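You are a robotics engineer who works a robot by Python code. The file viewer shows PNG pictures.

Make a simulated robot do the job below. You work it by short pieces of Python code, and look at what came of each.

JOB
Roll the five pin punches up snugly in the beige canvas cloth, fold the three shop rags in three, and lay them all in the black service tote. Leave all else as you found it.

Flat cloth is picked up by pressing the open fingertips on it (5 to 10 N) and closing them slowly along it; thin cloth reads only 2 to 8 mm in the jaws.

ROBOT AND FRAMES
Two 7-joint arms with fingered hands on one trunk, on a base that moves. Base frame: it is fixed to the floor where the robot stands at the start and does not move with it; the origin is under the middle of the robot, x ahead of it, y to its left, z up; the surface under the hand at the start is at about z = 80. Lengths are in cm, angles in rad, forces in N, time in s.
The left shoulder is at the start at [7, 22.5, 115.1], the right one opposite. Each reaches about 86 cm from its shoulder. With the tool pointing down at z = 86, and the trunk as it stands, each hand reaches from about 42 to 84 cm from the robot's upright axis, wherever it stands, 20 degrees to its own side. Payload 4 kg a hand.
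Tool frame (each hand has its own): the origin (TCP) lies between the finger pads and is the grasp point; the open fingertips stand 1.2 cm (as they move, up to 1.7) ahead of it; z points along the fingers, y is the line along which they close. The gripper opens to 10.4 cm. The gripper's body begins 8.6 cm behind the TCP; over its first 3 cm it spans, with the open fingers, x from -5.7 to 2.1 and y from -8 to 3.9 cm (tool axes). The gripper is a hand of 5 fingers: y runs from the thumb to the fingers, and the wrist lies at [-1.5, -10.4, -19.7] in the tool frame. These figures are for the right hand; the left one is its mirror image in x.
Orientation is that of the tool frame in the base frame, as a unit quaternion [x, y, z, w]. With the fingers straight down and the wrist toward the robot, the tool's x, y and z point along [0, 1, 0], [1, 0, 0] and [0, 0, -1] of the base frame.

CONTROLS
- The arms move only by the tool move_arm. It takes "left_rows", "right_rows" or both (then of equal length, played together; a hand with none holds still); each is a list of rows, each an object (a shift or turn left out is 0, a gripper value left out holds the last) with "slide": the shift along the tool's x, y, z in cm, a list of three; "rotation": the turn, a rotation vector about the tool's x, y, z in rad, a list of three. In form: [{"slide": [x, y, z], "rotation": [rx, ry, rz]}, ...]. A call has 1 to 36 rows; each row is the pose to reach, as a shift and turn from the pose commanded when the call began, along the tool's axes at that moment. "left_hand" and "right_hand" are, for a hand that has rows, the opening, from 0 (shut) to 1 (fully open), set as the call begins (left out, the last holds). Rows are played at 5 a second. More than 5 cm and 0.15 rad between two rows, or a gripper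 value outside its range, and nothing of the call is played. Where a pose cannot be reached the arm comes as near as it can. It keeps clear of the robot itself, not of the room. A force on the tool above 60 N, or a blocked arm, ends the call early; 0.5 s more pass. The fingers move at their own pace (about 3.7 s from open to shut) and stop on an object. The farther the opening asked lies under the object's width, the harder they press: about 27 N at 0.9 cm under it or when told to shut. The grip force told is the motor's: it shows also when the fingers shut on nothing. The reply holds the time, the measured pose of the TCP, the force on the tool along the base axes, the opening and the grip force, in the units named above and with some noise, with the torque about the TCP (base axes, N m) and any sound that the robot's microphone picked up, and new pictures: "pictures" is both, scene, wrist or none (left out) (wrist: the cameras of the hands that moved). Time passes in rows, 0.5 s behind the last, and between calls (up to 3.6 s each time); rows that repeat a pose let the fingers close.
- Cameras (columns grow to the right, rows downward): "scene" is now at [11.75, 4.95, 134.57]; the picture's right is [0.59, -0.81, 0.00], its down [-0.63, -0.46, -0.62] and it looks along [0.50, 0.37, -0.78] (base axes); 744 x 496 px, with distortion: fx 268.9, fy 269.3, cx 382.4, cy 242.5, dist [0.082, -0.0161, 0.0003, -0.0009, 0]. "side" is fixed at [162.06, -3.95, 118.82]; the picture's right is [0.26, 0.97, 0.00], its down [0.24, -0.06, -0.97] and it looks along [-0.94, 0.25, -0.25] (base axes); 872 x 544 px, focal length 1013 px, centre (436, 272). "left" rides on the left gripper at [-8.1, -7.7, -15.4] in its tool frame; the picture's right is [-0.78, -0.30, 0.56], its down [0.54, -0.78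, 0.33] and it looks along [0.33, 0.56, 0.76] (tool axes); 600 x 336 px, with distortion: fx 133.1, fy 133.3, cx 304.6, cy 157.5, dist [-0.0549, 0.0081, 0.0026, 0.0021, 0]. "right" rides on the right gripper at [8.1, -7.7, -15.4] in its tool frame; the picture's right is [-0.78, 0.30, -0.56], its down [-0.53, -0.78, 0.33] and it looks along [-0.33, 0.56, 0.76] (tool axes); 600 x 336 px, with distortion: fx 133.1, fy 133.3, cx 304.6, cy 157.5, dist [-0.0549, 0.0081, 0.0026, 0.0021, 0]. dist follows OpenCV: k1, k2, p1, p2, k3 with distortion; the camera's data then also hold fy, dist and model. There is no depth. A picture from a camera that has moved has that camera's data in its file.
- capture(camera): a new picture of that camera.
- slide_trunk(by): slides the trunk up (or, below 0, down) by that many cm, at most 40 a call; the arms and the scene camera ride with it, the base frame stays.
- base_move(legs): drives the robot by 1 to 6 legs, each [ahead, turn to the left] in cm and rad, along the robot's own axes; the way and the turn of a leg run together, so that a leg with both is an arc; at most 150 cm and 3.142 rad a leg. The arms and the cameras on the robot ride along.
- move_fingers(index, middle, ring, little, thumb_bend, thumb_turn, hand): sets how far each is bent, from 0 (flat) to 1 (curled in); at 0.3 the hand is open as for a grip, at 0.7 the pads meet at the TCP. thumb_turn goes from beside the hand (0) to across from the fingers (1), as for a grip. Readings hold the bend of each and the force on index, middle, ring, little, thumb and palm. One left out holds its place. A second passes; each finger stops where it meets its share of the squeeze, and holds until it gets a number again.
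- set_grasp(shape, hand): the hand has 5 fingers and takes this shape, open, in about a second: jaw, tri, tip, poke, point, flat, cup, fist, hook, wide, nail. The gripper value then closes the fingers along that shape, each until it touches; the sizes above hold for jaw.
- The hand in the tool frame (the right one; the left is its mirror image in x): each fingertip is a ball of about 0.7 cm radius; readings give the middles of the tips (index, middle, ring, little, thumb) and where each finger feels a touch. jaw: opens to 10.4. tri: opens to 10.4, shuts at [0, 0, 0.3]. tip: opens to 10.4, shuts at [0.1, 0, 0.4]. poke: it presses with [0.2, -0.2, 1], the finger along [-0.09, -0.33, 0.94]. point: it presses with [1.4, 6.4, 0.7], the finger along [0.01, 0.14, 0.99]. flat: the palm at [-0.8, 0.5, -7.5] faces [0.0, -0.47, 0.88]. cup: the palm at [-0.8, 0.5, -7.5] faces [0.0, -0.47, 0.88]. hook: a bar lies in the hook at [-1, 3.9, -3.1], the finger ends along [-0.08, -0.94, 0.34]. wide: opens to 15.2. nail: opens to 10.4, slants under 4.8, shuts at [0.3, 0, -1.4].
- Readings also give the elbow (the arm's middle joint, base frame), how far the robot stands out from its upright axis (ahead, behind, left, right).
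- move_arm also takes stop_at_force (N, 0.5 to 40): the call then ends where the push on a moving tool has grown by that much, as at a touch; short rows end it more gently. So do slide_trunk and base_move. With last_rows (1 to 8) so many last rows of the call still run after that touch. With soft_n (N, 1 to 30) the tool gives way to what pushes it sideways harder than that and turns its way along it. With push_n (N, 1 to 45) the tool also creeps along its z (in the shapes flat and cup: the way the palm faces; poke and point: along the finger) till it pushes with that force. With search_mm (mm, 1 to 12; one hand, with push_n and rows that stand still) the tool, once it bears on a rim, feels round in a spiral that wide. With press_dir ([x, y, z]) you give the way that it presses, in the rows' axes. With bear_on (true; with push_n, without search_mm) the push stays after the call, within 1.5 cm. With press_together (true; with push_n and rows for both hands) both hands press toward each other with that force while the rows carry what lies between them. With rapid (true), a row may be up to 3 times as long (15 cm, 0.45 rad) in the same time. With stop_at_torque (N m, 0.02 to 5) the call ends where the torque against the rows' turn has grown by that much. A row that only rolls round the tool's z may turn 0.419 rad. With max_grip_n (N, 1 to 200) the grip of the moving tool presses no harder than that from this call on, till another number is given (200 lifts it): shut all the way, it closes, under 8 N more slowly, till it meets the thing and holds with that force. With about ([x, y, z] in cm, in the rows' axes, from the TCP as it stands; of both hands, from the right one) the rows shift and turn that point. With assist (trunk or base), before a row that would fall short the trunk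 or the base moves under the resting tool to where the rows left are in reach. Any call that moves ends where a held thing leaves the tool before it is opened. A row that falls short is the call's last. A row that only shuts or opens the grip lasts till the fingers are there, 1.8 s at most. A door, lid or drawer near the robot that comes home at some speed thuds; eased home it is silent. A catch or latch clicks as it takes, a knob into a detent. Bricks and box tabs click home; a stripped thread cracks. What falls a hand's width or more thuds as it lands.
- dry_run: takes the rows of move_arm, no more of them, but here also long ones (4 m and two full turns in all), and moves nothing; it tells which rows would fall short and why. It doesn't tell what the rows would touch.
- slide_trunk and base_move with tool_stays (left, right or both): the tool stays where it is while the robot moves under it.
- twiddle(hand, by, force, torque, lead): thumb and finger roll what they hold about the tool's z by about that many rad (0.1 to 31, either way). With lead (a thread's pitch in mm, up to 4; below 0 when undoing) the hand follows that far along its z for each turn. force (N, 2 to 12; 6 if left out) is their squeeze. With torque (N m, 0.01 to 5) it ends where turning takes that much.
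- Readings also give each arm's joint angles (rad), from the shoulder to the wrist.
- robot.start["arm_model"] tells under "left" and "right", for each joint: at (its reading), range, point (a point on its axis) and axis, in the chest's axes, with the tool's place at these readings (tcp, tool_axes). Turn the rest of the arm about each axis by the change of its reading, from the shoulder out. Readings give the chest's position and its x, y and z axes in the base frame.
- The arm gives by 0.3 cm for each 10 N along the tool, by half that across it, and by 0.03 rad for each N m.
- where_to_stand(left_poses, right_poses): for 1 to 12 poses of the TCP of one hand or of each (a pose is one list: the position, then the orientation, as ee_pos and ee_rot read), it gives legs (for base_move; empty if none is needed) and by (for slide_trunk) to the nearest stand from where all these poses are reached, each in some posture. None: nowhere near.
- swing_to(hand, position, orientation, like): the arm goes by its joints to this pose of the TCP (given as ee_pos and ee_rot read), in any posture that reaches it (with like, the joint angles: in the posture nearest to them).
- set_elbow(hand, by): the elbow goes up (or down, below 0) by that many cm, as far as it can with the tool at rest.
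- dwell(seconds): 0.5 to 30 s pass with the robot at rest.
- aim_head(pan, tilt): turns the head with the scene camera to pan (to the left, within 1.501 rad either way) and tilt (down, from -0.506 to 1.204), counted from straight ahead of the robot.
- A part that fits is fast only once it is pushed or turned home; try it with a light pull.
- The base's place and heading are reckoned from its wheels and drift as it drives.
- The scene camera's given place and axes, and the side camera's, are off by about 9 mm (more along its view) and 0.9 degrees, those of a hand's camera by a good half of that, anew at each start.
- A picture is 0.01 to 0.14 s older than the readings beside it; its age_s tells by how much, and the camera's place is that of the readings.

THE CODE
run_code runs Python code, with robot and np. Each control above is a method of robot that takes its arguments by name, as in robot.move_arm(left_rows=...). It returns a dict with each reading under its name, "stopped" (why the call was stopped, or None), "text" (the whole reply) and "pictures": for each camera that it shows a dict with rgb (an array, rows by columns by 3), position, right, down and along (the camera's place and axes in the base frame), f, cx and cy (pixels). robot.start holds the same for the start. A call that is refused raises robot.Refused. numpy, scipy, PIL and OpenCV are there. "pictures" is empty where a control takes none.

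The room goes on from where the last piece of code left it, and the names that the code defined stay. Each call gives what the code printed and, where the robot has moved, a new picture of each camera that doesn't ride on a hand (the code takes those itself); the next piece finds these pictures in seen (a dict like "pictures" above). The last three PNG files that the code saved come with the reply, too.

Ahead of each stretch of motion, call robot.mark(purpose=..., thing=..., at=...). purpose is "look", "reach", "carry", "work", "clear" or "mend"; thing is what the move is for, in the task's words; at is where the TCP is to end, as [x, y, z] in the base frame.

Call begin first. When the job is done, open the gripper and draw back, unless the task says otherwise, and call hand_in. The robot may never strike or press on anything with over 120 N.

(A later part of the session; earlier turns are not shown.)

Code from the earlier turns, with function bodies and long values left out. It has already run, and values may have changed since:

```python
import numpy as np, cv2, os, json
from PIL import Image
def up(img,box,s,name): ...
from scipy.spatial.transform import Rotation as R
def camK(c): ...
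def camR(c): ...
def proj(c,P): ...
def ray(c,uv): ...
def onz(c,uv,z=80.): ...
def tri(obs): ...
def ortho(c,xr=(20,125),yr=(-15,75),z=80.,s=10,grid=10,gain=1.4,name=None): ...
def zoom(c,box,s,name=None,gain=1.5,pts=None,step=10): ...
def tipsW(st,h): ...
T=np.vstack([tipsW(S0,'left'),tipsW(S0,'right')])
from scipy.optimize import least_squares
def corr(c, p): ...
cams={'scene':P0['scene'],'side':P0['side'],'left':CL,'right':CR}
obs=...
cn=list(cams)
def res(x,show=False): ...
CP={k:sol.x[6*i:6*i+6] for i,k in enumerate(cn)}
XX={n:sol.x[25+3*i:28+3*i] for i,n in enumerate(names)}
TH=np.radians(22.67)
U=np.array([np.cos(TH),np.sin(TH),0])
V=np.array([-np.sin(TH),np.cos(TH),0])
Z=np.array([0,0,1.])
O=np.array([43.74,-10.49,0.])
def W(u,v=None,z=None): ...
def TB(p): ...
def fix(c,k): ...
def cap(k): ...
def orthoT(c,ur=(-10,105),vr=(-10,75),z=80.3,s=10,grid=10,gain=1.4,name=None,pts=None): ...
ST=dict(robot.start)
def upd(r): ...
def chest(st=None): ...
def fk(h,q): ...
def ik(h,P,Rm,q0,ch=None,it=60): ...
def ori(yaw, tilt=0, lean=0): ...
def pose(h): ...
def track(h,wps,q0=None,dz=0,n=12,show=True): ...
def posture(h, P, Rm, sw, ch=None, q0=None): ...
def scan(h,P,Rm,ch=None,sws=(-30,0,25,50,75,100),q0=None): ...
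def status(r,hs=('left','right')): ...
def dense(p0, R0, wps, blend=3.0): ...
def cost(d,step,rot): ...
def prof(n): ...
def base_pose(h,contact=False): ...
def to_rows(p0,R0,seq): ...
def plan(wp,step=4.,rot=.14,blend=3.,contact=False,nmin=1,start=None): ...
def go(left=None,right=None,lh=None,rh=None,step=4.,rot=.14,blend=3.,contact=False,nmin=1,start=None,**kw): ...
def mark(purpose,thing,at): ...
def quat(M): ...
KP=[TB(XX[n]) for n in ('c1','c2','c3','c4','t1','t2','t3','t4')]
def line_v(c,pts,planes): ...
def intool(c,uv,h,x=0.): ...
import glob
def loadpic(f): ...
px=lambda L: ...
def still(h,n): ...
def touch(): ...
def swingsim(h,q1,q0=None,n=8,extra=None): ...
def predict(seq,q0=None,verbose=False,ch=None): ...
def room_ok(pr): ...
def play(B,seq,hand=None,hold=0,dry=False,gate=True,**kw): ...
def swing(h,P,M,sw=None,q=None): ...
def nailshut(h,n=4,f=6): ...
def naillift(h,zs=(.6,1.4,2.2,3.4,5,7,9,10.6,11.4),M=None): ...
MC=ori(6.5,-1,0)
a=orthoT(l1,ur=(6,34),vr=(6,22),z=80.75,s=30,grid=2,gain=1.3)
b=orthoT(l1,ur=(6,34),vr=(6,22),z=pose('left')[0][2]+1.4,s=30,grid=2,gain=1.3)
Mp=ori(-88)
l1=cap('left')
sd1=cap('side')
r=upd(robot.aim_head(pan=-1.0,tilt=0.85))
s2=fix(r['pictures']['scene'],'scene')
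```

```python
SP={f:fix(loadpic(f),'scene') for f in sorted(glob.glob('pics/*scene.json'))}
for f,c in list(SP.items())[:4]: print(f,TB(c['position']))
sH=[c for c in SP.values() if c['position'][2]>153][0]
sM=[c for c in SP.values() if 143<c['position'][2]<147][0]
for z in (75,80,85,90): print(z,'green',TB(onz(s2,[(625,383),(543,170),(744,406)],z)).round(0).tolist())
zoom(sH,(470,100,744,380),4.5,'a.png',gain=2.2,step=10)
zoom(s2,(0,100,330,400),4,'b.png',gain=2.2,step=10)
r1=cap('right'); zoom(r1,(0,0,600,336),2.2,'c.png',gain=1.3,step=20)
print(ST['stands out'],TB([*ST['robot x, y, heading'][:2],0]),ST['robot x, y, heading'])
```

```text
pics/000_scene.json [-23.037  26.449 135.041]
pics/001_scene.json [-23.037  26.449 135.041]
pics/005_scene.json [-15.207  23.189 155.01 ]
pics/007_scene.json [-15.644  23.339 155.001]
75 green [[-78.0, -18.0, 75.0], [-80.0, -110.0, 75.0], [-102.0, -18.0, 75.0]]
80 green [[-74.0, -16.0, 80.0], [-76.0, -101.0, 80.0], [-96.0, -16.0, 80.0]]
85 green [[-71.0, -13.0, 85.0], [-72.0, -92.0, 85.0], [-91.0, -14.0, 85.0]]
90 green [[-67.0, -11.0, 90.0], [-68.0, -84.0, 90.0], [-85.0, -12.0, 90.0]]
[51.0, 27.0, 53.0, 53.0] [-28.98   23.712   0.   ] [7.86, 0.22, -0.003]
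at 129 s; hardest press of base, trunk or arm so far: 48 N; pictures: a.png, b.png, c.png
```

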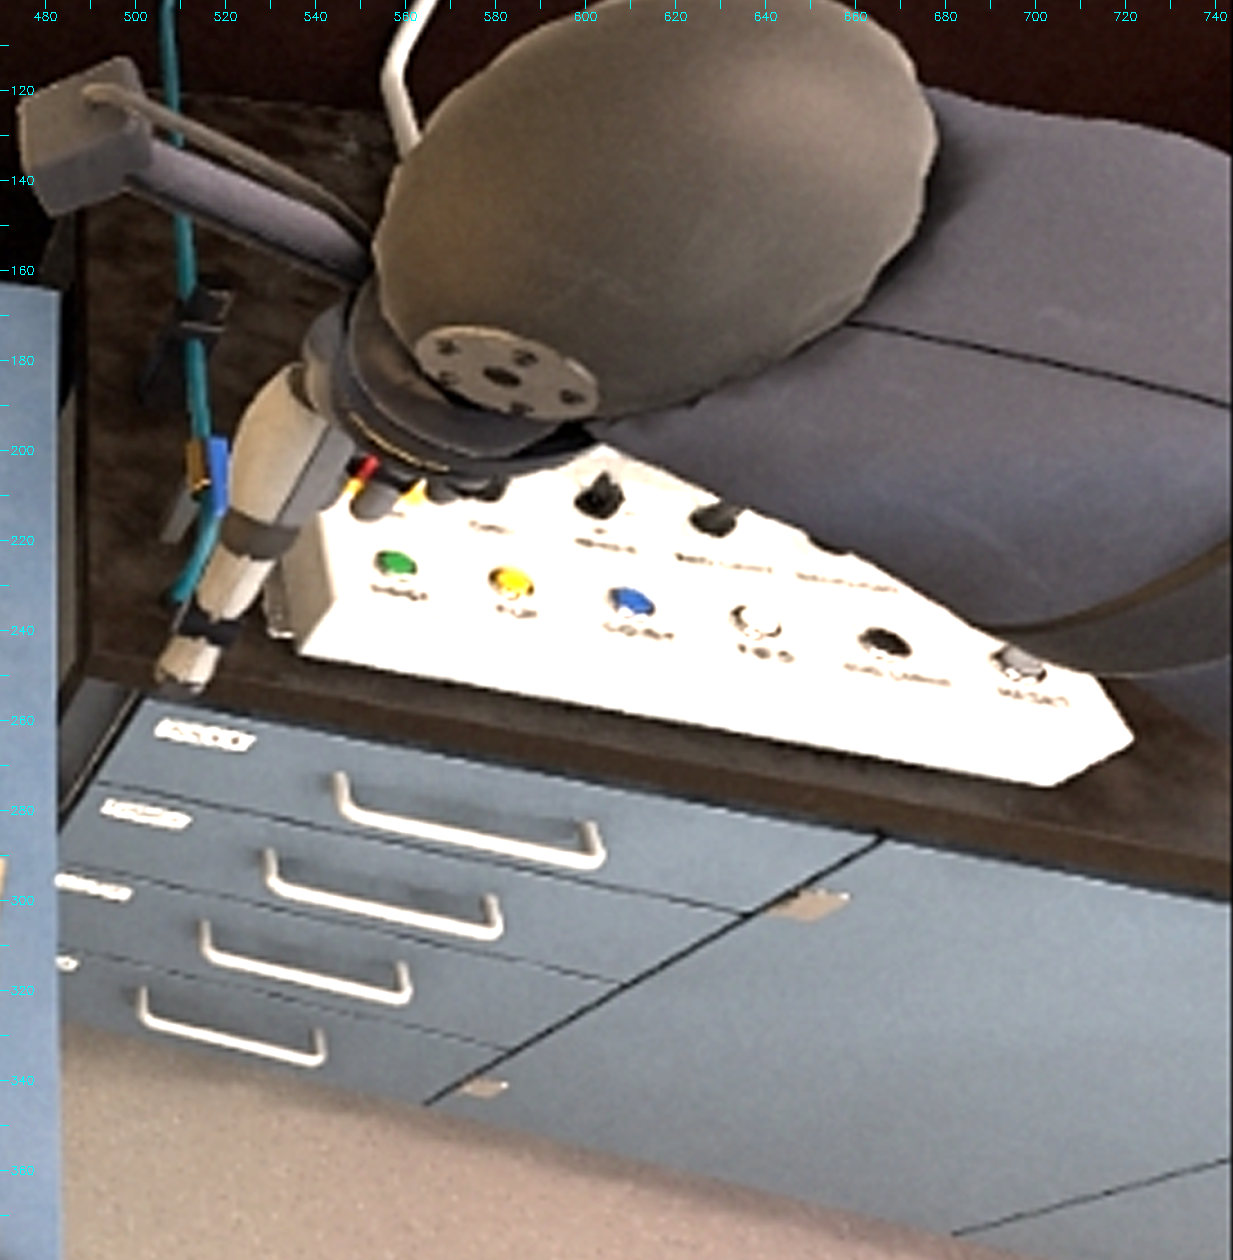

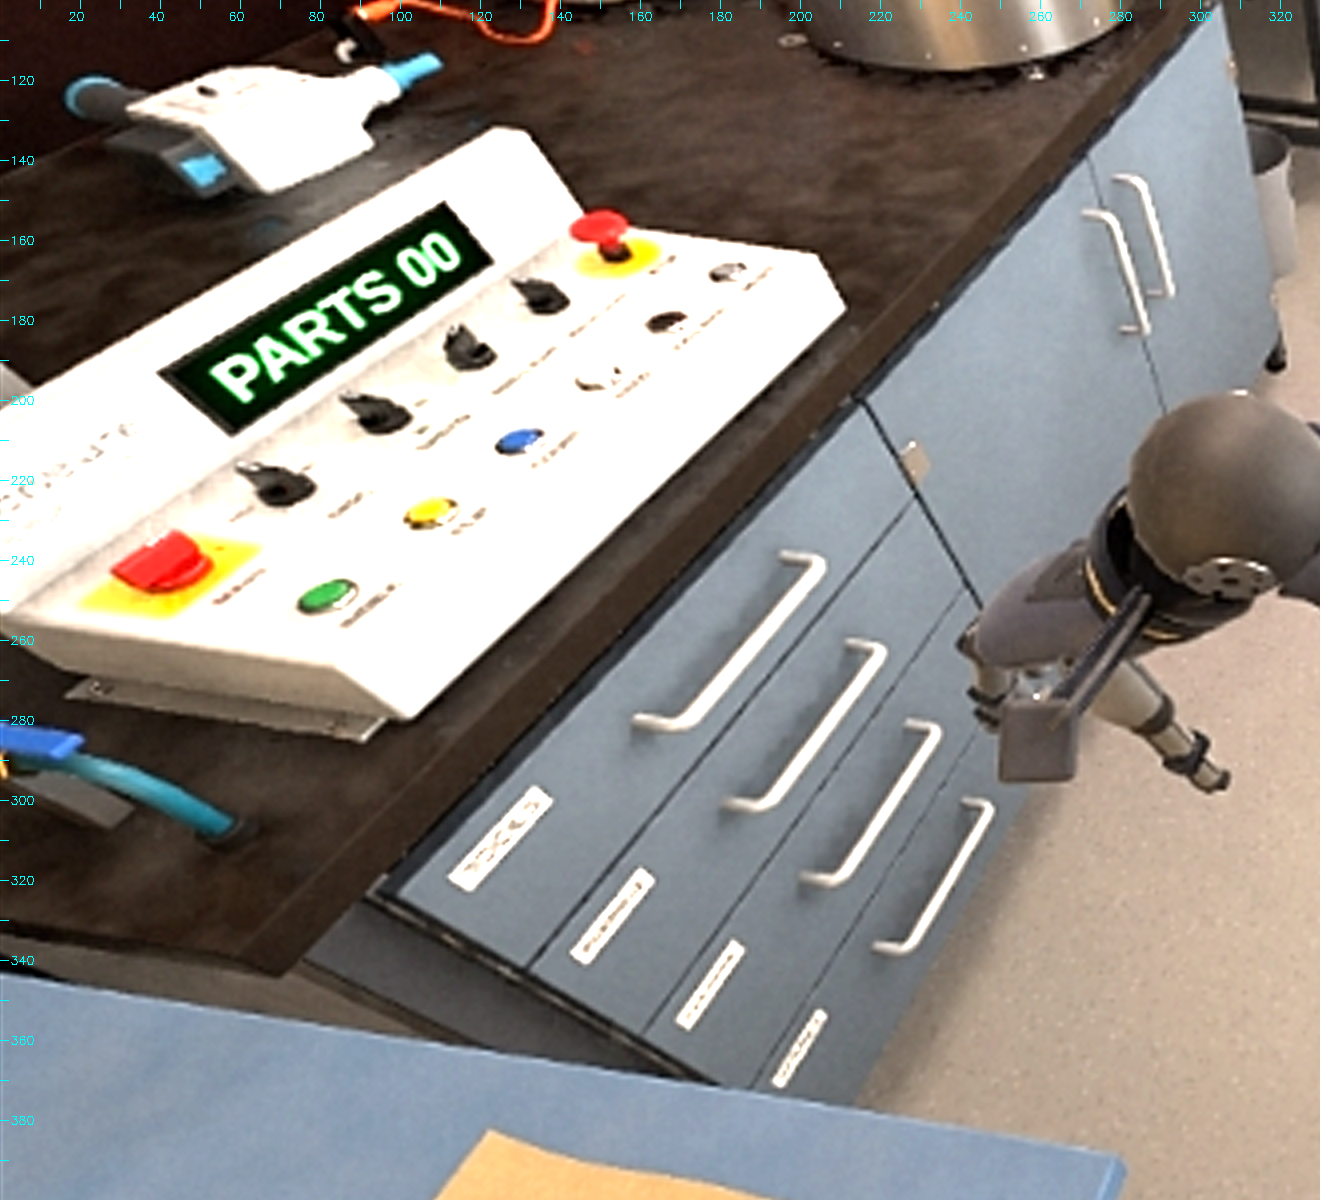

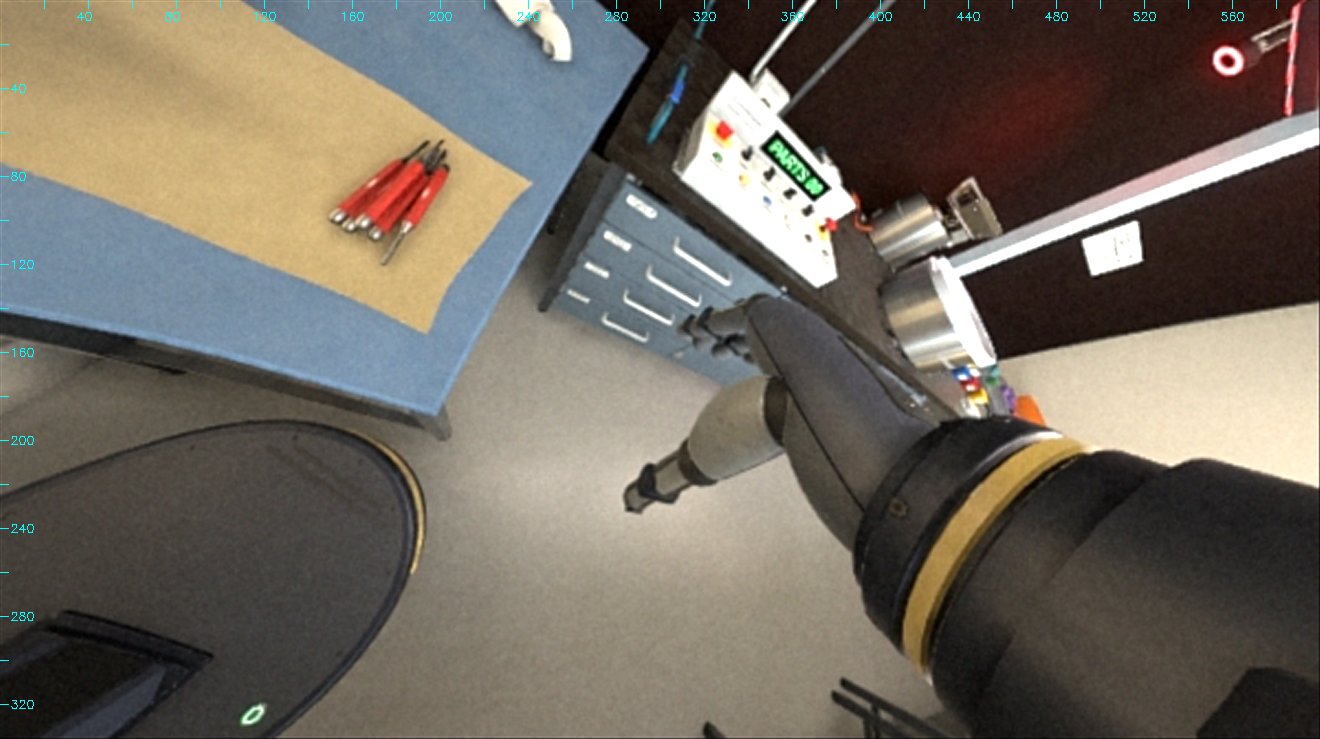

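```python
for nm,o in dict(panelFL=[(sH,(536.5,245)),(s2,(103,279)),(r1,(308,78.6))],panelFR=[(sH,(703,274)),(s2,(211,177)),(r1,(372.7,130))],handle=[(sH,(546,279)),(s2,(170,281)),(r1,(307,113))],
  corner=[(s2,(61,336)),(r1,(276,68))],knob=[(s2,(40,240)),(r1,(328.6,59))],paneltop=[(s2,(127,132)),(r1,(389,90))],green=[(sH,(558,225)),(s2,(82,249)),(r1,(326,72))],valve=[(sH,(518.5,213)),(s2,(20,285)),(sd1,(297,476))]).items():
    p,e=tri(o); print(nm,TB(p).round(1),e)
print('cab leg',TB(onz(r1,[(246,140)],0)),'bench leg',TB(onz(r1,[(203,198)],0)),'green legs',TB(onz(r1,[(383,310),(380,316),(321,330)],0)))
```

```text
panelFL [ 53.9 -17.3  82.3] [0.59, 0.85, 0.45]
panelFR [ 55.1 -65.4  81.7] [0.52, 0.69, 0.32]
handle [ 52.7 -27.6  66.7] [0.39, 0.74, 0.35]
corner [52.4 -3.7 78.8] [0.49, 0.49]
knob [ 67.7 -21.9  89.1] [0.15, 0.15]
paneltop [ 73.1 -61.5  97.4] [0.61, 0.61]
green [ 61.7 -23.3  86. ] [0.44, 0.63, 0.21]
valve [59.7 -9.3 90. ] [0.79, 1.14, 0.39]
cab leg [[58.477 -6.142  0.   ]] bench leg [[3.964 3.636 0.   ]] green legs [[ -68.942 -202.801    0.   ]
 [ -73.047 -196.       0.   ]
 [ -71.85  -111.327    0.   ]]
at 129 s; hardest press of base, trunk or arm so far: 48 N; pictures: none, as the robot has not moved
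```

```python
def simlegs(legs):
    x,y,a=ST['robot x, y, heading']; p=TB([x,y,0])[:2]; a-=TH; out=[]
    for d,t in legs:
        for i in range(20):
            p=p+d/20*np.array([np.cos(a+t/40),np.sin(a+t/40)]); a+=t/20; out.append([*p,a])
    return np.array(out)
h0=ST['robot x, y, heading'][2]-TH
legs=[[0,float(np.radians(-92)-h0)],[42.5,0],[47.5,float(np.radians(92))],[30,float(np.pi/2)]]
o=simlegs(legs); print(o[[19,39,59,79]],'leg dist',np.hypot(o[:,0]-4,o[:,1]-3.6).min())
mark('reach','beige canvas cloth, from the front of the bench',W(12,4,82))
status(robot.slide_trunk(by=9))
upd(robot.aim_head(pan=0,tilt=1.1))
r=status(robot.base_move(legs=legs)); print(ST['robot x, y, heading'],TB([*ST['robot x, y, heading'][:2],0]))
s3=cap('scene'); orthoT(s3,name='a.png',gain=1.7,pts=KP,z=80.05)
```

```text
[[-28.98   23.712  -1.606]
 [-30.463 -18.763  -1.606]
 [ -0.891 -49.385   0.   ]
 [ 18.212 -30.282   1.571]] leg dist 33.66228750898686
left T [ 16.    22.   104.85] w 2.0 gf 0.1 F [0.3, 1.5, 0.7] ff [0.0, 0.1, 0.0, 0.1, 0.1, 0.0] el [  4.  59. 112.] q [ 0.35  0.8  -0.55  2.37  0.66 -1.44  0.48]
right T [  1.98 -13.98 106.93] w 10.38 gf 0.1 F [-1.2, 0.9, 1.8] ff [0.0, 0.0, 0.0, 0.0, 0.1, 0.0] el [-33. -23. 111.] q [ 0.21  0.76 -0.24  2.38  0.65 -1.59  0.5 ]
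  | hardest press of base, trunk or arm so far: 48 N / stops so far: 1
left T [  4.45  10.24 104.94] w 2.0 gf 0.1 F [-0.7, -0.4, 1.1] ff [0.0, 0.0, 0.1, 0.1, 0.1, 0.1] el [-26. -14. 112.] q [ 0.35  0.8  -0.55  2.37  0.66 -1.44  0.48]
right T [ 43.07  10.15 107.07] w 10.38 gf 0.0 F [-2.0, -1.9, 0.3] ff [0.0, 0.1, 0.0, 0.0, 0.0, 0.0] el [ 65. -19. 111.] q [ 0.21  0.76 -0.24  2.39  0.65 -1.6   0.5 ]
  | hardest press of base, trunk or arm so far: 48 N / stops so far: 1 / cut short: leg 3, 4
[74.1, -32.95, 1.941] [ 19.358 -32.426   0.   ]
at 146 s; hardest press of base, trunk or arm so far: 48 N; pictures: scene, side, a.png
```

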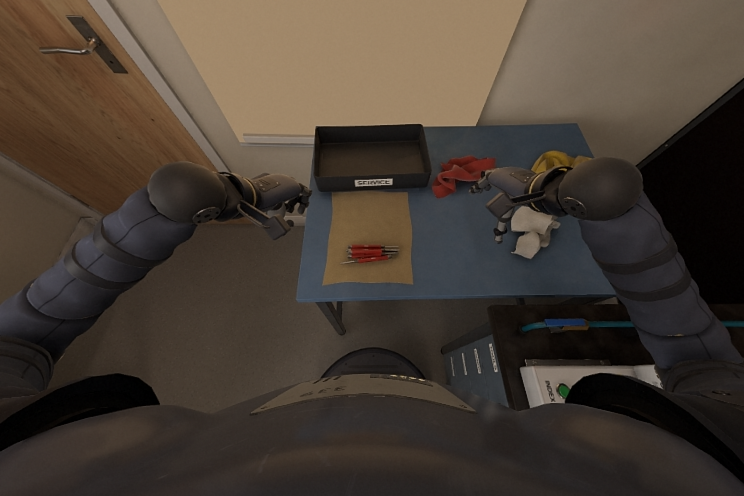

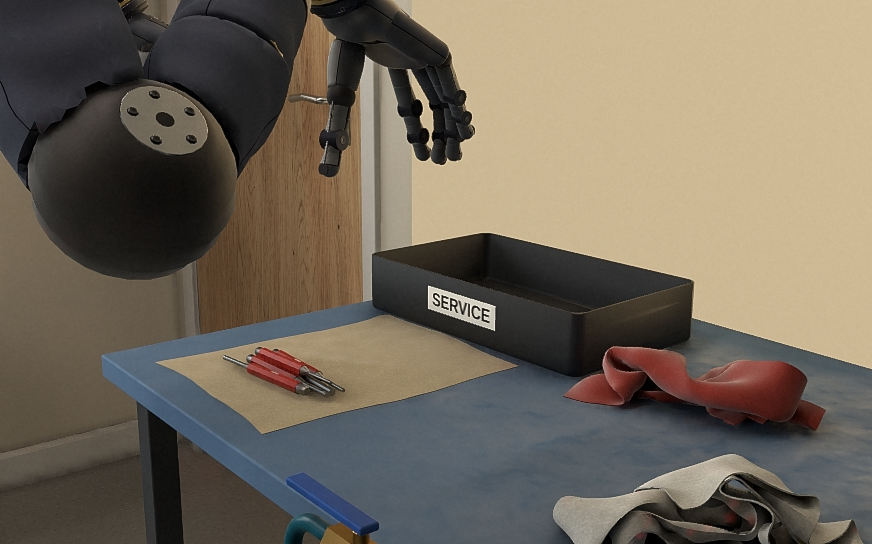

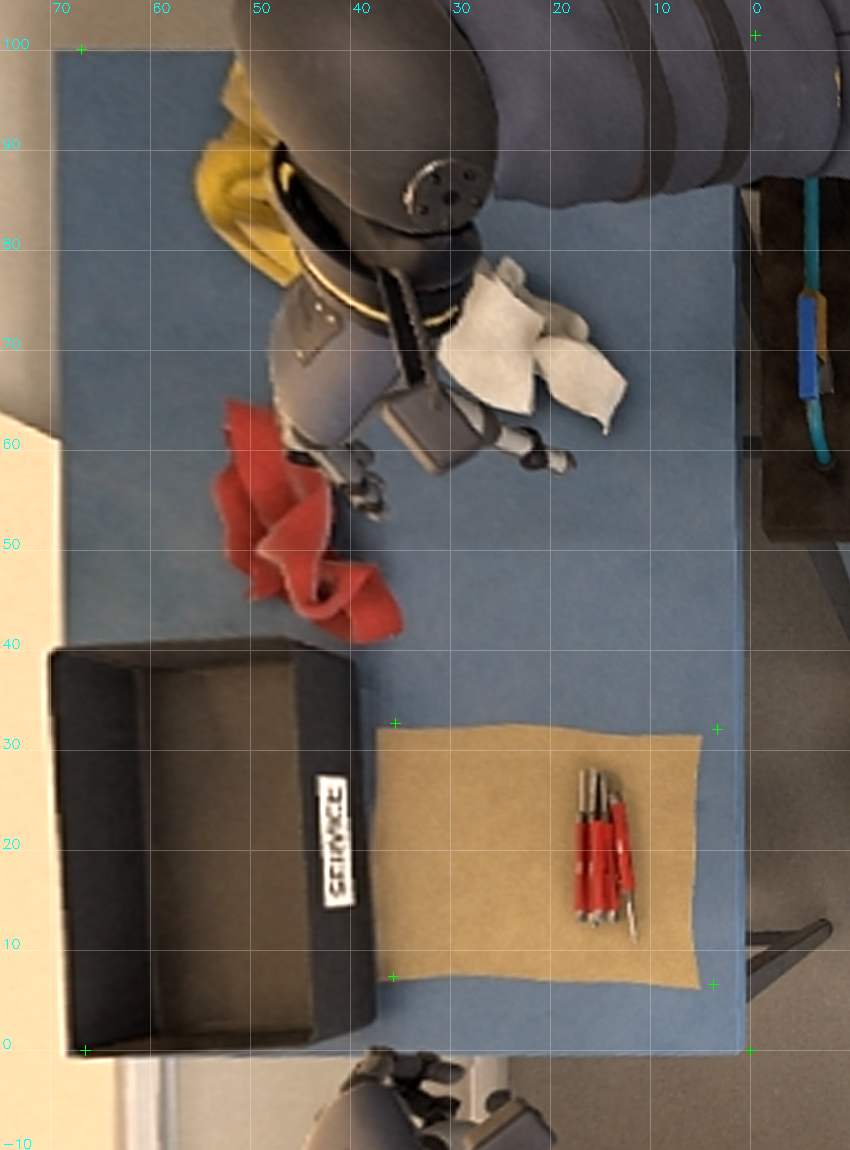

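```python
l3=cap('left'); r3=cap('right'); sd3=cap('side')
allf=sorted(glob.glob('pics/*.json')); print(len(allf),allf[-8:])
PTS={n:TB(XX[n]) for n in ('c2','c3','c4','t1','t2','t3','t4')}
for n in PTS: PTS[n][2]=80.0 if n[0]=='t' else 80.15
def crop(c,uv,h=14,s=5,pts=()):
    u,v=int(round(uv[0])),int(round(uv[1])); im=cv2.getRectSubPix(c['rgb'],(2*h+1,2*h+1),(u,v)); im=cv2.resize(im,None,fx=s,fy=s,interpolation=cv2.INTER_CUBIC)
    im=np.clip(im*1.6,0,255).astype(np.uint8).copy()
    for p in pts: cv2.drawMarker(im,(int((p[0]-u+h+.5)*s),int((p[1]-v+h+.5)*s)),(0,255,0),cv2.MARKER_CROSS,7,1)
    return im
def refine(c,uv,kind,w=4):
    f=c['rgb'].astype(np.float32)
    g=(f[...,0]-f[...,2]) if kind=='c' else (f[...,2]-f[...,0])
    g=cv2.GaussianBlur(g,(0,0),.6)
    return cv2.cornerSubPix(g,np.array([[uv]],np.float32),(w,w),(-1,-1),(3,40,.01))[0,0].astype(float)
new=[(f,f.split('_')[1][:-5]) for f in allf[-4:]]
def sheet(tiles,name,cols=9):
    while len(tiles)%cols: tiles.append(np.zeros_like(tiles[0]))
    Image.fromarray(np.vstack([np.hstack(tiles[i:i+cols]) for i in range(0,len(tiles),cols)])).save(name)
seenpos=set(); IM=[]
for f in allf:
    k=f.split('_')[1][:-5]
    if k=='side': continue
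    c=loadpic(f); key=(k,)+tuple(np.round(np.array(c['position'])/1.5))+tuple(np.round(c['along'],1))
    if key in seenpos: continue
    seenpos.add(key); IM.append((f,k,c,int(TB(c['position'])[1]<12 and int(f[5:8])>=int(allf[-8][5:8]) and abs(np.dot(c['along'],V))>.3 and (k!='scene' or c['position'][2]>150))))
print([(f[5:-5],s) for f,k,c,s in IM])
```

```text
121 ['pics/167_scene.json', 'pics/168_scene.json', 'pics/169_scene.json', 'pics/170_scene.json', 'pics/170_side.json', 'pics/171_left.json', 'pics/172_right.json', 'pics/173_side.json']
[('000_left', 0), ('000_right', 0), ('000_scene', 0), ('005_scene', 0), ('009_left', 0), ('016_left', 0), ('018_left', 0), ('022_left', 0), ('032_left', 0), ('036_left', 0), ('045_left', 0), ('049_left', 0), ('053_left', 0), ('056_left', 0), ('060_left', 0), ('070_left', 0), ('079_left', 0), ('084_left', 0), ('085_scene', 0), ('090_left', 0), ('100_left', 0), ('108_left', 0), ('114_left', 0), ('121_left', 0), ('129_left', 0), ('145_left', 0), ('153_left', 0), ('161_left', 0), ('163_scene', 0), ('165_right', 0), ('167_scene', 0), ('168_scene', 1), ('171_left', 1), ('172_right', 1)]
at 146 s; hardest press of base, trunk or arm so far: 48 N; pictures: none, as the robot has not moved
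```

```python
OB=[]; tiles=[]
for i,(f,k,c,s) in enumerate(IM):
    cf=fix(c,k)
    for n,p in PTS.items():
        if n=='c4' and 97<=int(f[5:8])<=112: continue
        q=W(p+(np.array([-.5,1.7,0]) if s else 0)); uv=proj(cf,q)[0]; H,Wd=c['rgb'].shape[:2]
        if not(8<uv[0]<Wd-8 and 8<uv[1]<H-8): continue
        if np.linalg.norm(q-cf['position'])>(75 if k!='scene' else 140): continue
        pt=cv2.getRectSubPix(c['rgb'],(11,11),tuple(map(float,uv))).astype(float); blue=((pt[...,2]-pt[...,0])>12).mean(); beige=((pt[...,0]-pt[...,2])>25).mean()
        if n[0]=='c' and not(blue+beige>.8 and .06<beige<.55): continue
        if n[0]=='t' and not(.06<blue<.55): continue
        e=refine(c,uv,n[0])
        if np.linalg.norm(e-uv)>3.5: continue
        OB.append((i,n,e)); t=crop(c,uv,pts=[e]); cv2.putText(t,'%d %s %s'%(len(OB)-1,f[5:10],n),(2,12),0,.45,(255,255,0),1); tiles.append(t)
sheet(tiles,'a.png',10); print(len(OB))
```

```text
36
at 146 s; hardest press of base, trunk or arm so far: 48 N; pictures: a.png
```

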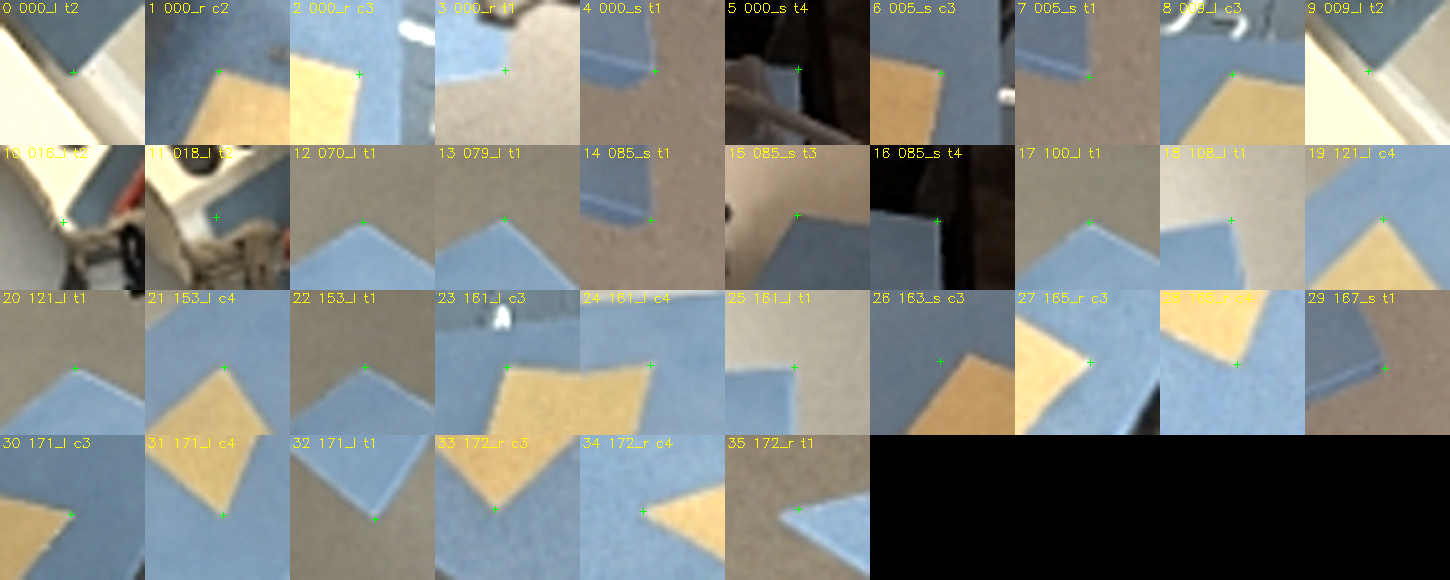

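```python
tiles=[]
SC={f[5:8]:c for f,k,c,s in IM if k=='scene'}
print({k:(np.round(c['along'],2),TB(c['position']).round(1)) for k,c in SC.items()})
for key in('085','163','167','168'):
    c=fix(SC[key],'scene')
    for n,p in PTS.items():
        uv=proj(c,W(p))[0]
        if 5<uv[0]<739 and 5<uv[1]<491:
            t=crop(c,uv,h=14,pts=[uv]); cv2.putText(t,'%s %s %.1f,%.1f'%(key,n,*uv),(2,12),0,.38,(255,255,0),1); tiles.append(t)
sheet(tiles,'a.png',7)
```

```text
{'000': (array([ 0.5 ,  0.37, -0.78]), array([-23.6,  26.6, 134.6])), '005': (array([ 0.5 ,  0.37, -0.79]), array([-15.7,  23.3, 154.5])), '085': (array([ 0.5 ,  0.37, -0.78]), array([-16.2,  23.5, 144.6])), '163': (array([ 0.36, -0.55, -0.75]), array([-22.8,  13. , 145. ])), '167': (array([ 0.45,  0.  , -0.89]), array([-17.9,  18.9, 152. ])), '168': (array([-0.16,  0.42, -0.89]), array([ 19.6, -20.3, 152. ]))}
at 146 s; hardest press of base, trunk or arm so far: 48 N; pictures: a.png
```

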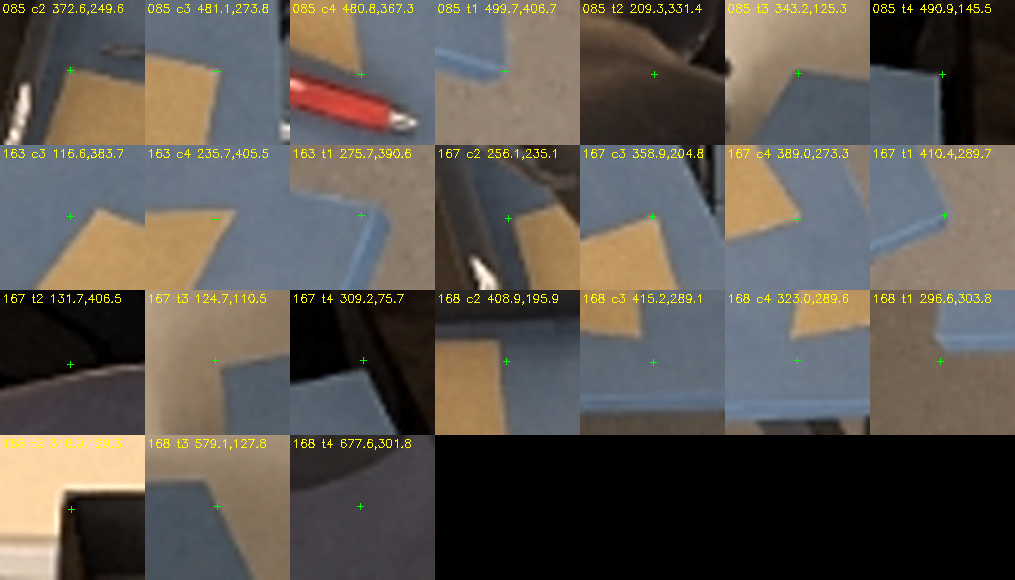

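```python
O1,U1,V1,TH1=O.copy(),U.copy(),V.copy(),TH
def W1(p): return O1+np.array(p)@np.array([U1,V1,Z])
idx={f[5:8]+k[0]:i for i,(f,k,c,s) in enumerate(IM)}
OBS=[(IM[i][2],IM[i][1],IM[i][3],n,e) for j,(i,n,e) in enumerate(OB) if j not in (4,5,7,9,10,11,14,15,16,26,29,35)]
man={'163':dict(c3=(122,382.3),c4=(239.5,404.5),t1=(277.9,388.3)),'167':dict(c2=(257.3,235.1),c3=(359.9,204.9),c4=(389.7,273.3),t1=(410.7,289.1),t3=(125.7,111.9),t4=(309.4,77.7)),
'168':dict(c2=(407.5,192.1),c3=(412.8,284.3),c4=(321.8,285.4),t1=(295.6,299.2),t3=(576.9,123.0)),'085':dict(c2=(372.4,249.6),c3=(481.1,273.8),c4=(480.8,367.3),t1=(500,406.5),t3=(342.5,125.2),t4=(490.2,144.2))}
for key,d in man.items():
    for n,uv in d.items(): OBS.append((SC[key],'scene',int(key=='168'),n,np.array(uv)))
for k in obs:
    for n,uv in obs[k].items():
        if n in PTS or n[0] in 'TBCL' : OBS.append((cams[k],k,-1,n,np.array(uv)))
# stand index: -1 start, 0 after the short drive, 1 front
OBS=[(c,k,(-1 if (s==0 and np.linalg.norm(np.array(c['position'])-np.array(cams[k]['position']))<.5) else s),n,e) for c,k,s,n,e in OBS]
# fingertips seen by the hand cameras and by the side camera
FT=[]
def tipobs(f,k,tip,uv):
    c=loadpic(f); FT.append((c,k,tip,np.array(uv)))
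pn=list(PTS)+['B1','B2','C1','C2','L1','L2','L3','L4']; Pinit={n:(PTS[n] if n in PTS else TB(XX[n])) for n in pn}
toolobs={'left':[([-0.92,1.7,0.35],(309.0,171.3)),([0.87,1.78,0.36],(299.6,177.0)),([-0.3,2.2,-1.35],(298.8,170.0))]}
def camfix(c,k,p,mode):
    if k=='scene' and mode==1:
        d=corr(c,np.r_[p[:3],0,0,0]); return d
    return corr(c,p)
def resid(x,mode=0,show=False):
    cp={k:x[6*i:6*i+6] for i,k in enumerate(cn)}; dr={-1:np.zeros(3),0:x[24:27],1:x[27:30]}
    X={n:x[30+3*i:33+3*i] for i,n in enumerate(pn)}; ex=x[30+3*len(pn):]
    out=[]
    for c,k,s,n,e in OBS:
        if n[0]=='T': P=T[int(n[1])]
        else:
            d=dr[s]; p=X[n]; cs,sn=np.cos(d[2]),np.sin(d[2]); P=W1([cs*p[0]-sn*p[1]+d[0],sn*p[0]+cs*p[1]+d[1],p[2]])
        cc=corr(c,cp[k])
        if k=='scene' and mode==1:
            a=ST['robot x, y, heading'][2] if s==1 else 0; cc['position']=cc['position']+R.from_rotvec([0,0,a]).apply(ex[:3]); Rn=camR(cc)@R.from_rotvec(R.from_rotvec([0,0,a]).apply(ex[3:6])).as_matrix().T; cc['right'],cc['down'],cc['along']=Rn
        r_=proj(cc,P)[0]-e
        if show and np.abs(r_).max()>1: print(k,s,n,r_.round(1),end='; ')
        out+=list(r_/(1.0 if n[0]=='T' else .5))
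    for k in cn:
        s=1 if k in('scene','side') else .6
        out+=list(cp[k][:3]/(0.012*s))+list(cp[k][3:]/(np.array([.6,.6,1.])*s))
    out+=list(dr[0]/np.array([.2,.2,.003]))+list(ex/np.array([.6,.6,.6,.012,.012,.012]))
    for n in pn:
        if n[0]=='t': out.append((X[n][2]-80)/.05)
        if n[0]=='c': out.append((X[n][2]-80.12)/.05)
        if n[0] in 'BC': out.append((X[n][2]-80.62)/.1)
    return np.array(out)
x0=np.r_[np.concatenate([CP[k] for k in cn]),0,0,0,-.5,1.7,0,np.concatenate([Pinit[n] for n in pn]),np.zeros(6)]
SOL={}
for mode in(0,1):
    s_=least_squares(resid,x0,loss='soft_l1',args=(mode,),x_scale='jac'); SOL[mode]=s_.x; print('\nmode',mode,'cost',s_.cost); resid(s_.x,mode,True); print(); print(s_.x[:24].reshape(4,6)); print(s_.x[24:30],s_.x[-6:]); print({n:s_.x[30+3*i:33+3*i].round(2).tolist() for i,n in enumerate(pn[:7])})
```

```text
mode 0 cost 50.597370665768224
scene 0 c4 [-0.9 -1. ]; scene 0 t4 [0.2 1.3]; side -1 T1 [-0.1 -1.2]; side -1 T6 [-0.2 -1.7]; side -1 T7 [-0.1 -1.9]; side -1 T8 [ 1.  -0.8]; right -1 T9 [-0.1 -1.8]; left -1 c3 [ 1.3 -0.2]; left -1 t3 [-0.9  1.2]; left -1 B1 [-1.4  1.3]; left -1 C1 [-0.8  1.1]; left -1 T4 [ 0.2 -1.3]; 
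[[-0.009 -0.022  0.014  0.613 -0.793 -0.313]
 [-0.    -0.008  0.001  0.767  0.036  0.661]
 [-0.002 -0.008  0.001 -0.501 -0.324 -0.177]
 [ 0.003  0.003 -0.001  0.217 -0.045 -0.303]]
[-0.086 -0.004  0.001 -0.59   0.928  0.003] [0. 0. 0. 0. 0. 0.]
{'c2': [32.61, 35.76, 80.12], 'c3': [31.88, 3.49, 80.12], 'c4': [6.52, 3.71, 80.11], 't1': [-0.05, -0.01, 79.99], 't2': [-0.35, 66.64, 80.01], 't3': [99.74, 67.44, 80.0], 't4': [100.39, 0.36, 79.99]}

mode 1 cost 47.473045564828055
scene 0 t4 [0.2 1.2]; side -1 T1 [-0.2 -1.2]; side -1 T5 [-0.6 -1. ]; side -1 T6 [-0.4 -2. ]; side -1 T7 [-0.4 -2.2]; side -1 T8 [ 0.8 -1.1]; right -1 T9 [-0.1 -1.2]; left -1 c3 [ 1.5 -0.2]; left -1 t3 [-1.   1.1]; left -1 B1 [-1.2  1.1]; left -1 T4 [ 0.5 -1. ]; 
[[-0.01  -0.024  0.011  0.645 -0.332  0.024]
 [-0.001 -0.008  0.002  0.884  0.099  0.642]
 [-0.004 -0.008  0.003 -0.523 -0.246 -0.031]
 [ 0.001  0.002 -0.002  0.208 -0.051 -0.256]]
[-0.067  0.011  0.001 -0.702  1.028  0.004] [ 0.13   0.036  0.332 -0.    -0.002  0.004]
{'c2': [32.71, 35.73, 80.12], 'c3': [32.0, 3.47, 80.13], 'c4': [6.63, 3.7, 80.11], 't1': [0.07, -0.03, 79.99], 't2': [-0.23, 66.58, 80.0], 't3': [100.06, 67.54, 80.0], 't4': [100.88, 0.3, 79.99]}
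at 146 s; hardest press of base, trunk or arm so far: 48 N; pictures: none, as the robot has not moved
```

```python
x=SOL[0]; CP={k:x[6*i:6*i+6].copy() for i,k in enumerate(cn)}
PT={n:x[30+3*i:33+3*i] for i,n in enumerate(pn)}
def setdrift(d):
    global O,U,V,TH,DR
    DR=np.array(d,float); O=W1([d[0],d[1],0]); TH=TH1+d[2]; U=np.array([np.cos(TH),np.sin(TH),0]); V=np.array([-np.sin(TH),np.cos(TH),0])
setdrift(x[27:30])
def fix(c,k):
    d=corr(c,CP[k])
    if k=='side':
        A=np.array([U,V,Z]).T@np.array([U1,V1,Z]); d['position']=O+A@(d['position']-O1)
        for a in('right','down','along'): d[a]=A@d[a]
    return d
def view(c,ur=(0,40),vr=(-3,40),z=80.1,s=20,grid=5,gain=1.4,name=None,pts=None):
    # as seen from the robot at the front: u to the right, v up
    us=np.arange(ur[0],ur[1],1/s); vs=np.arange(vr[1],vr[0],-1/s); Y,X=np.meshgrid(vs,us,indexing='ij')
    uv=proj(c,W(np.c_[X.ravel(),Y.ravel(),np.full(X.size,z)])).astype(np.float32)
    im=cv2.remap(c['rgb'],uv[:,0].reshape(X.shape),uv[:,1].reshape(X.shape),cv2.INTER_CUBIC); im=np.clip(im.astype(float)*gain,0,255).astype(np.uint8).copy(); ov=im.copy()
    if grid:
        for a in range(int(np.ceil(ur[0]/grid))*grid,int(ur[1])+1,grid):
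            q=int(round((a-ur[0])*s)); cv2.line(ov,(q,0),(q,im.shape[0]),(255,255,255),1)
            for I in(im,ov): cv2.putText(I,str(a),(q+2,12),0,0.45,(0,255,255),1)
        for a in range(int(np.ceil(vr[0]/grid))*grid,int(vr[1])+1,grid):
            q=int(round((vr[1]-a)*s)); cv2.line(ov,(0,q),(im.shape[1],q),(255,255,255),1)
            for I in(im,ov): cv2.putText(I,str(a),(2,q-2),0,0.45,(0,255,255),1)
    im=cv2.addWeighted(im,0.75,ov,0.25,0)
    if pts is not None:
        for p in pts: cv2.drawMarker(im,(int(round((p[0]-ur[0])*s)),int(round((vr[1]-p[1])*s))),(0,255,0),cv2.MARKER_CROSS,11,1)
    if name: Image.fromarray(im).save(name)
    return im
def save(ims,name):
    H=max(i.shape[0] for i in ims); Image.fromarray(np.hstack([np.pad(i,((0,H-i.shape[0]),(0,4),(0,0))) for i in ims])).save(name)
def room_ok(pr):
    for h,d in pr.items():
        for A,rad in ((d['E'],7),(d['Wr'],6)):
            top=np.where(A[:,0]+rad>68,98,np.where(A[:,0]+rad>55,92,82))
            if ((A[:,1]-rad<-3)&(A[:,0]+rad>50)&(A[:,2]-rad<top)).any(): return h+' arm near the cabinet'
            if (A[:,1]>61).any(): return h+' arm near wall'
            if ((A[:,1]+rad>0)&(A[:,0]+rad>0)&(A[:,2]<85.5)).any(): return h+' arm near the table'
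        if d['err']>.8: return h+' falls short in model'
def rotU(deg): return R.from_rotvec(-U*np.radians(deg)).as_matrix()   # positive: top of the hand moves away from the robot (+v)
def fo(h,toe=0,tilt=0,lean=0):
    s=1 if h=='left' else -1
    return rotU(tilt)@ori(90-s*toe,0,s*lean)
s3=cap('scene'); l3=cap('left'); r3=cap('right')
kp=[PT[n] for n in('c2','c3','c4','t1')]
save([view(c,s=13,pts=kp) for c in(l3,s3,r3)],'a.png')
print(TB(O+fo('left',14,20)[:,2]),TB(O+fo('left',14,0,10)[:,2]))
for tl in(0,30,50):
    wl=[(W(10.5,6.8,86),fo('left',14,-1.5),2),(W(10.5,6.8,81.3),fo('left',14,-1.5)),(W(10.5,12,86),fo('left',14,tl/2)),(W(10.5,20.5,82),fo('left',14,tl))]
    wr=[(W(29,6.2,86),fo('right',14,-1.5),2),(W(29,6.2,81.3),fo('right',14,-1.5)),(W(29,12,86),fo('right',14,tl/2)),(W(29,20.5,82),fo('right',14,tl))]
    go(left=wl,right=wr,dry=True)
```

```text
[ 0.    -0.342 -0.94 ] [ 0.168 -0.042 -0.985]
 pred left n 13 err 0.0 margin 0.16 q [ 0.34  0.37 -0.77  1.51  0.16 -0.95  0.58] elbow end [-13. -13. 105.] min [-25. -23. 104.] max [-13. -13. 111.]
 pred right n 13 err 0.0 margin 0.13 q [ 0.33  0.26 -0.7   1.46  0.14 -0.96  0.45] elbow end [ 50. -15. 104.] min [ 50. -27. 103.] max [ 64. -15. 110.]
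 dry: None | every row is in reach
 pred left n 13 err 0.0 margin 0.16 q [ 0.62  0.23 -0.73  1.09  0.63 -1.31  0.31] elbow end [ -8.  -5. 109.] min [-25. -24. 104.] max [ -8.  -5. 111.]
 pred right n 13 err 0.0 margin 0.13 q [ 0.63  0.1  -0.65  1.    0.53 -1.33  0.22] elbow end [ 45.  -6. 108.] min [ 45. -27. 103.] max [ 64.  -6. 110.]
 dry: None | every row is in reach
 pred left n 15 err 0.0 margin 0.16 q [ 0.97 -0.05 -0.7   0.2   0.8  -1.34 -0.02] elbow end [  1.   2. 117.] min [-25. -23. 104.] max [  1.   2. 117.]
 pred right n 15 err 0.8 margin 0.13 q [ 0.96 -0.11 -0.58  0.22  0.65 -1.35 -0.02] elbow end [ 38.   1. 117.] min [ 38. -27. 103.] max [ 64.   1. 117.]
 dry: None | right hand would fall short: row 15 (row 15: the arm is stretched; short by 0.8 cm and 0.035 rad; the last pose is in reach with the trunk moved by -15.0 cm; with assist the robot looks for a place from which the rows are in reach)
at 146 s; hardest press of base, trunk or arm so far: 48 N; pictures: scene, side, a.png
```

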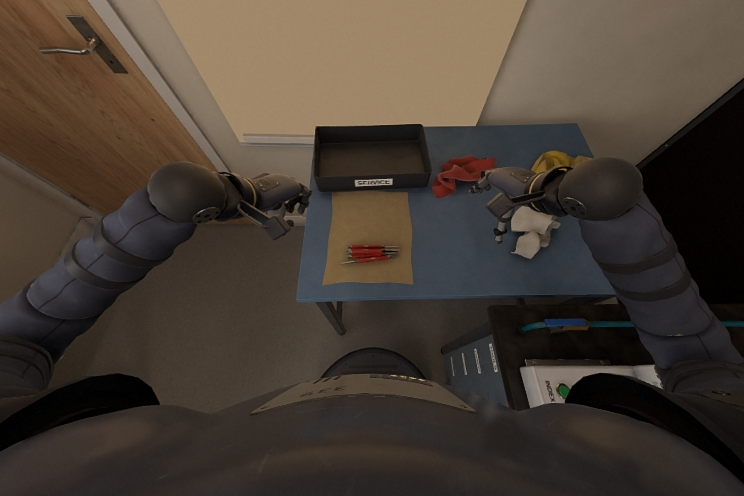

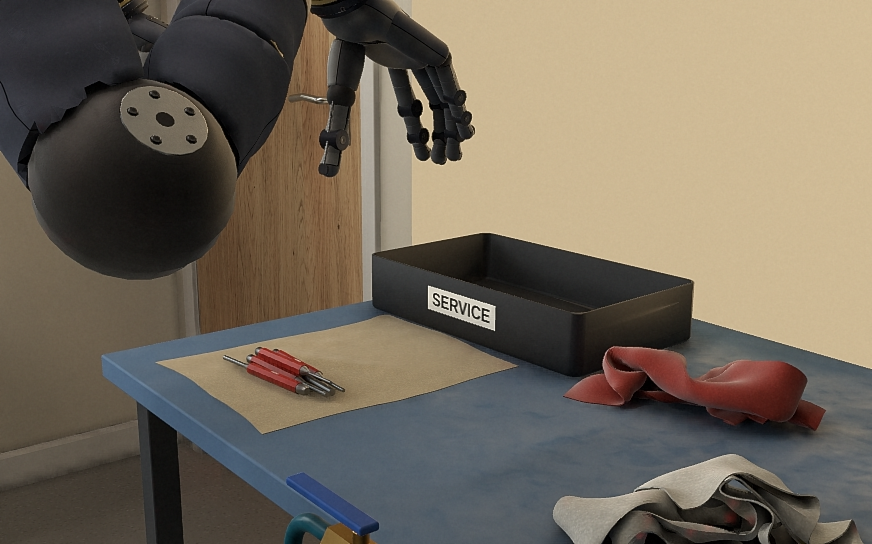

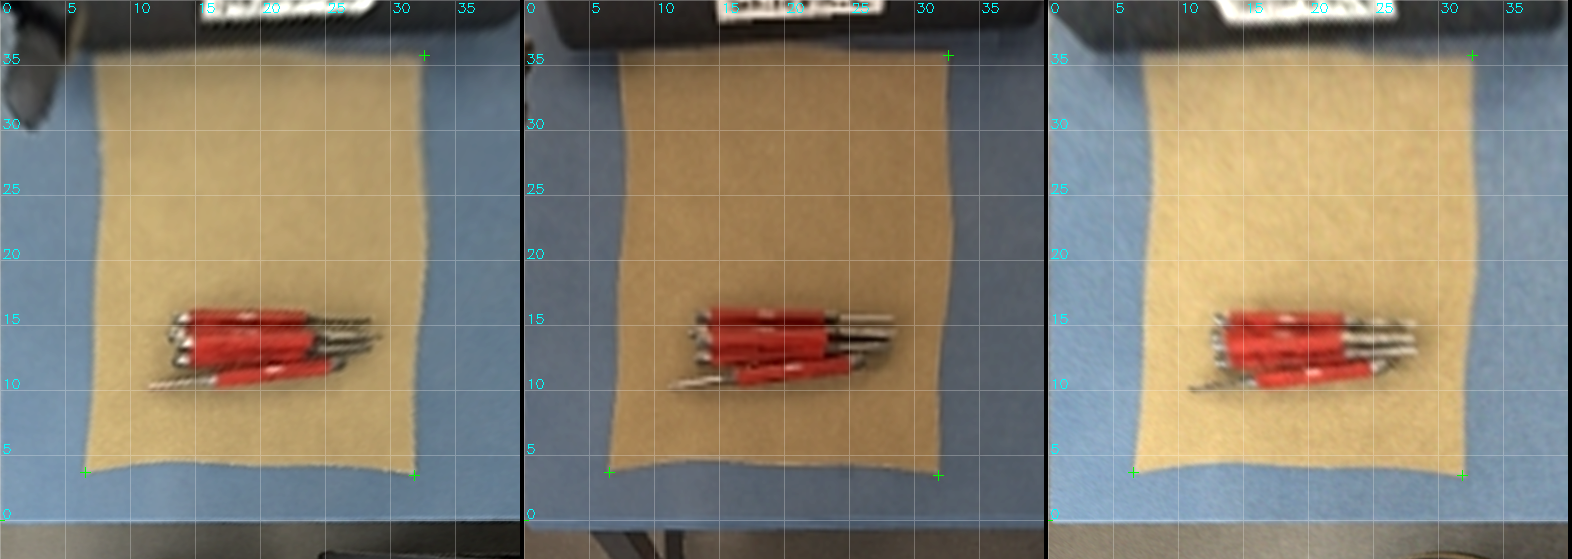

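```python
mark('reach','beige canvas cloth, near edge',W(10.5,6.8,81.3))
upd(robot.set_grasp(shape='jaw',hand='left'))
ML,MR=fo('left',14,-1.5),fo('right',14,-1.5)
wl=[(W(10.3,6.8,87),ML,3),(W(10.3,6.75,82.3),ML)]; wr=[(W(29.2,6.4,87),MR,3),(W(29.2,6.35,82.3),MR)]
go(left=wl,right=wr,lh=.21,rh=.21,step=2.2,max_grip_n=20)
print(TB(tipsW(ST,'left')),TB(tipsW(ST,'right')))
l1=cap('left'); r1=cap('right')
save([view(l1,ur=(2,22),vr=(-1,15),s=36,grid=2),view(r1,ur=(18,38),vr=(-1,15),s=36,grid=2)],'a.png')
save([zoom(l1,(250,130,370,230),6,gain=1.4,pts=proj(l1,tipsW(ST,'left'))),zoom(r1,(240,130,360,230),6,gain=1.4,pts=proj(r1,tipsW(ST,'right')))],'b.png')
```

```text
left T [10.31  6.73 82.29] w 2.15 gf 0.0 F [-1.0, -0.5, 1.2] ff [0.0, 0.0, 0.1, 0.1, 0.1, 0.0] el [-17. -24. 104.] q [-0.    0.51 -0.79  1.92 -0.1  -1.02  0.76]
right T [29.24  6.36 82.25] w 2.38 gf 0.0 F [-0.9, -1.8, 2.7] ff [0.0, 0.0, 0.0, 0.0, 0.1, 0.1] el [ 54. -27. 103.] q [-0.04  0.39 -0.72  1.89 -0.11 -1.02  0.6 ]
  | left joints allow a turn about the tool's z of: [4.538, -1.222] / right joints allow a turn about the tool's z of: [1.047, -4.363] / hardest press of base, trunk or arm so far: 48 N / stops so far: 1
[[11.314  8.329 81.961]
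 [ 9.765  8.768 81.879]
 [ 8.124  9.166 82.326]
 [ 6.659  9.714 83.607]
 [ 9.83   4.941 81.935]] [[28.214  8.022 81.969]
 [29.921  8.331 81.873]
 [31.434  8.692 82.309]
 [32.916  9.314 83.541]
 [29.689  4.493 81.884]]
at 151 s; hardest press of base, trunk or arm so far: 48 N; pictures: scene, side, a.png, b.png
```

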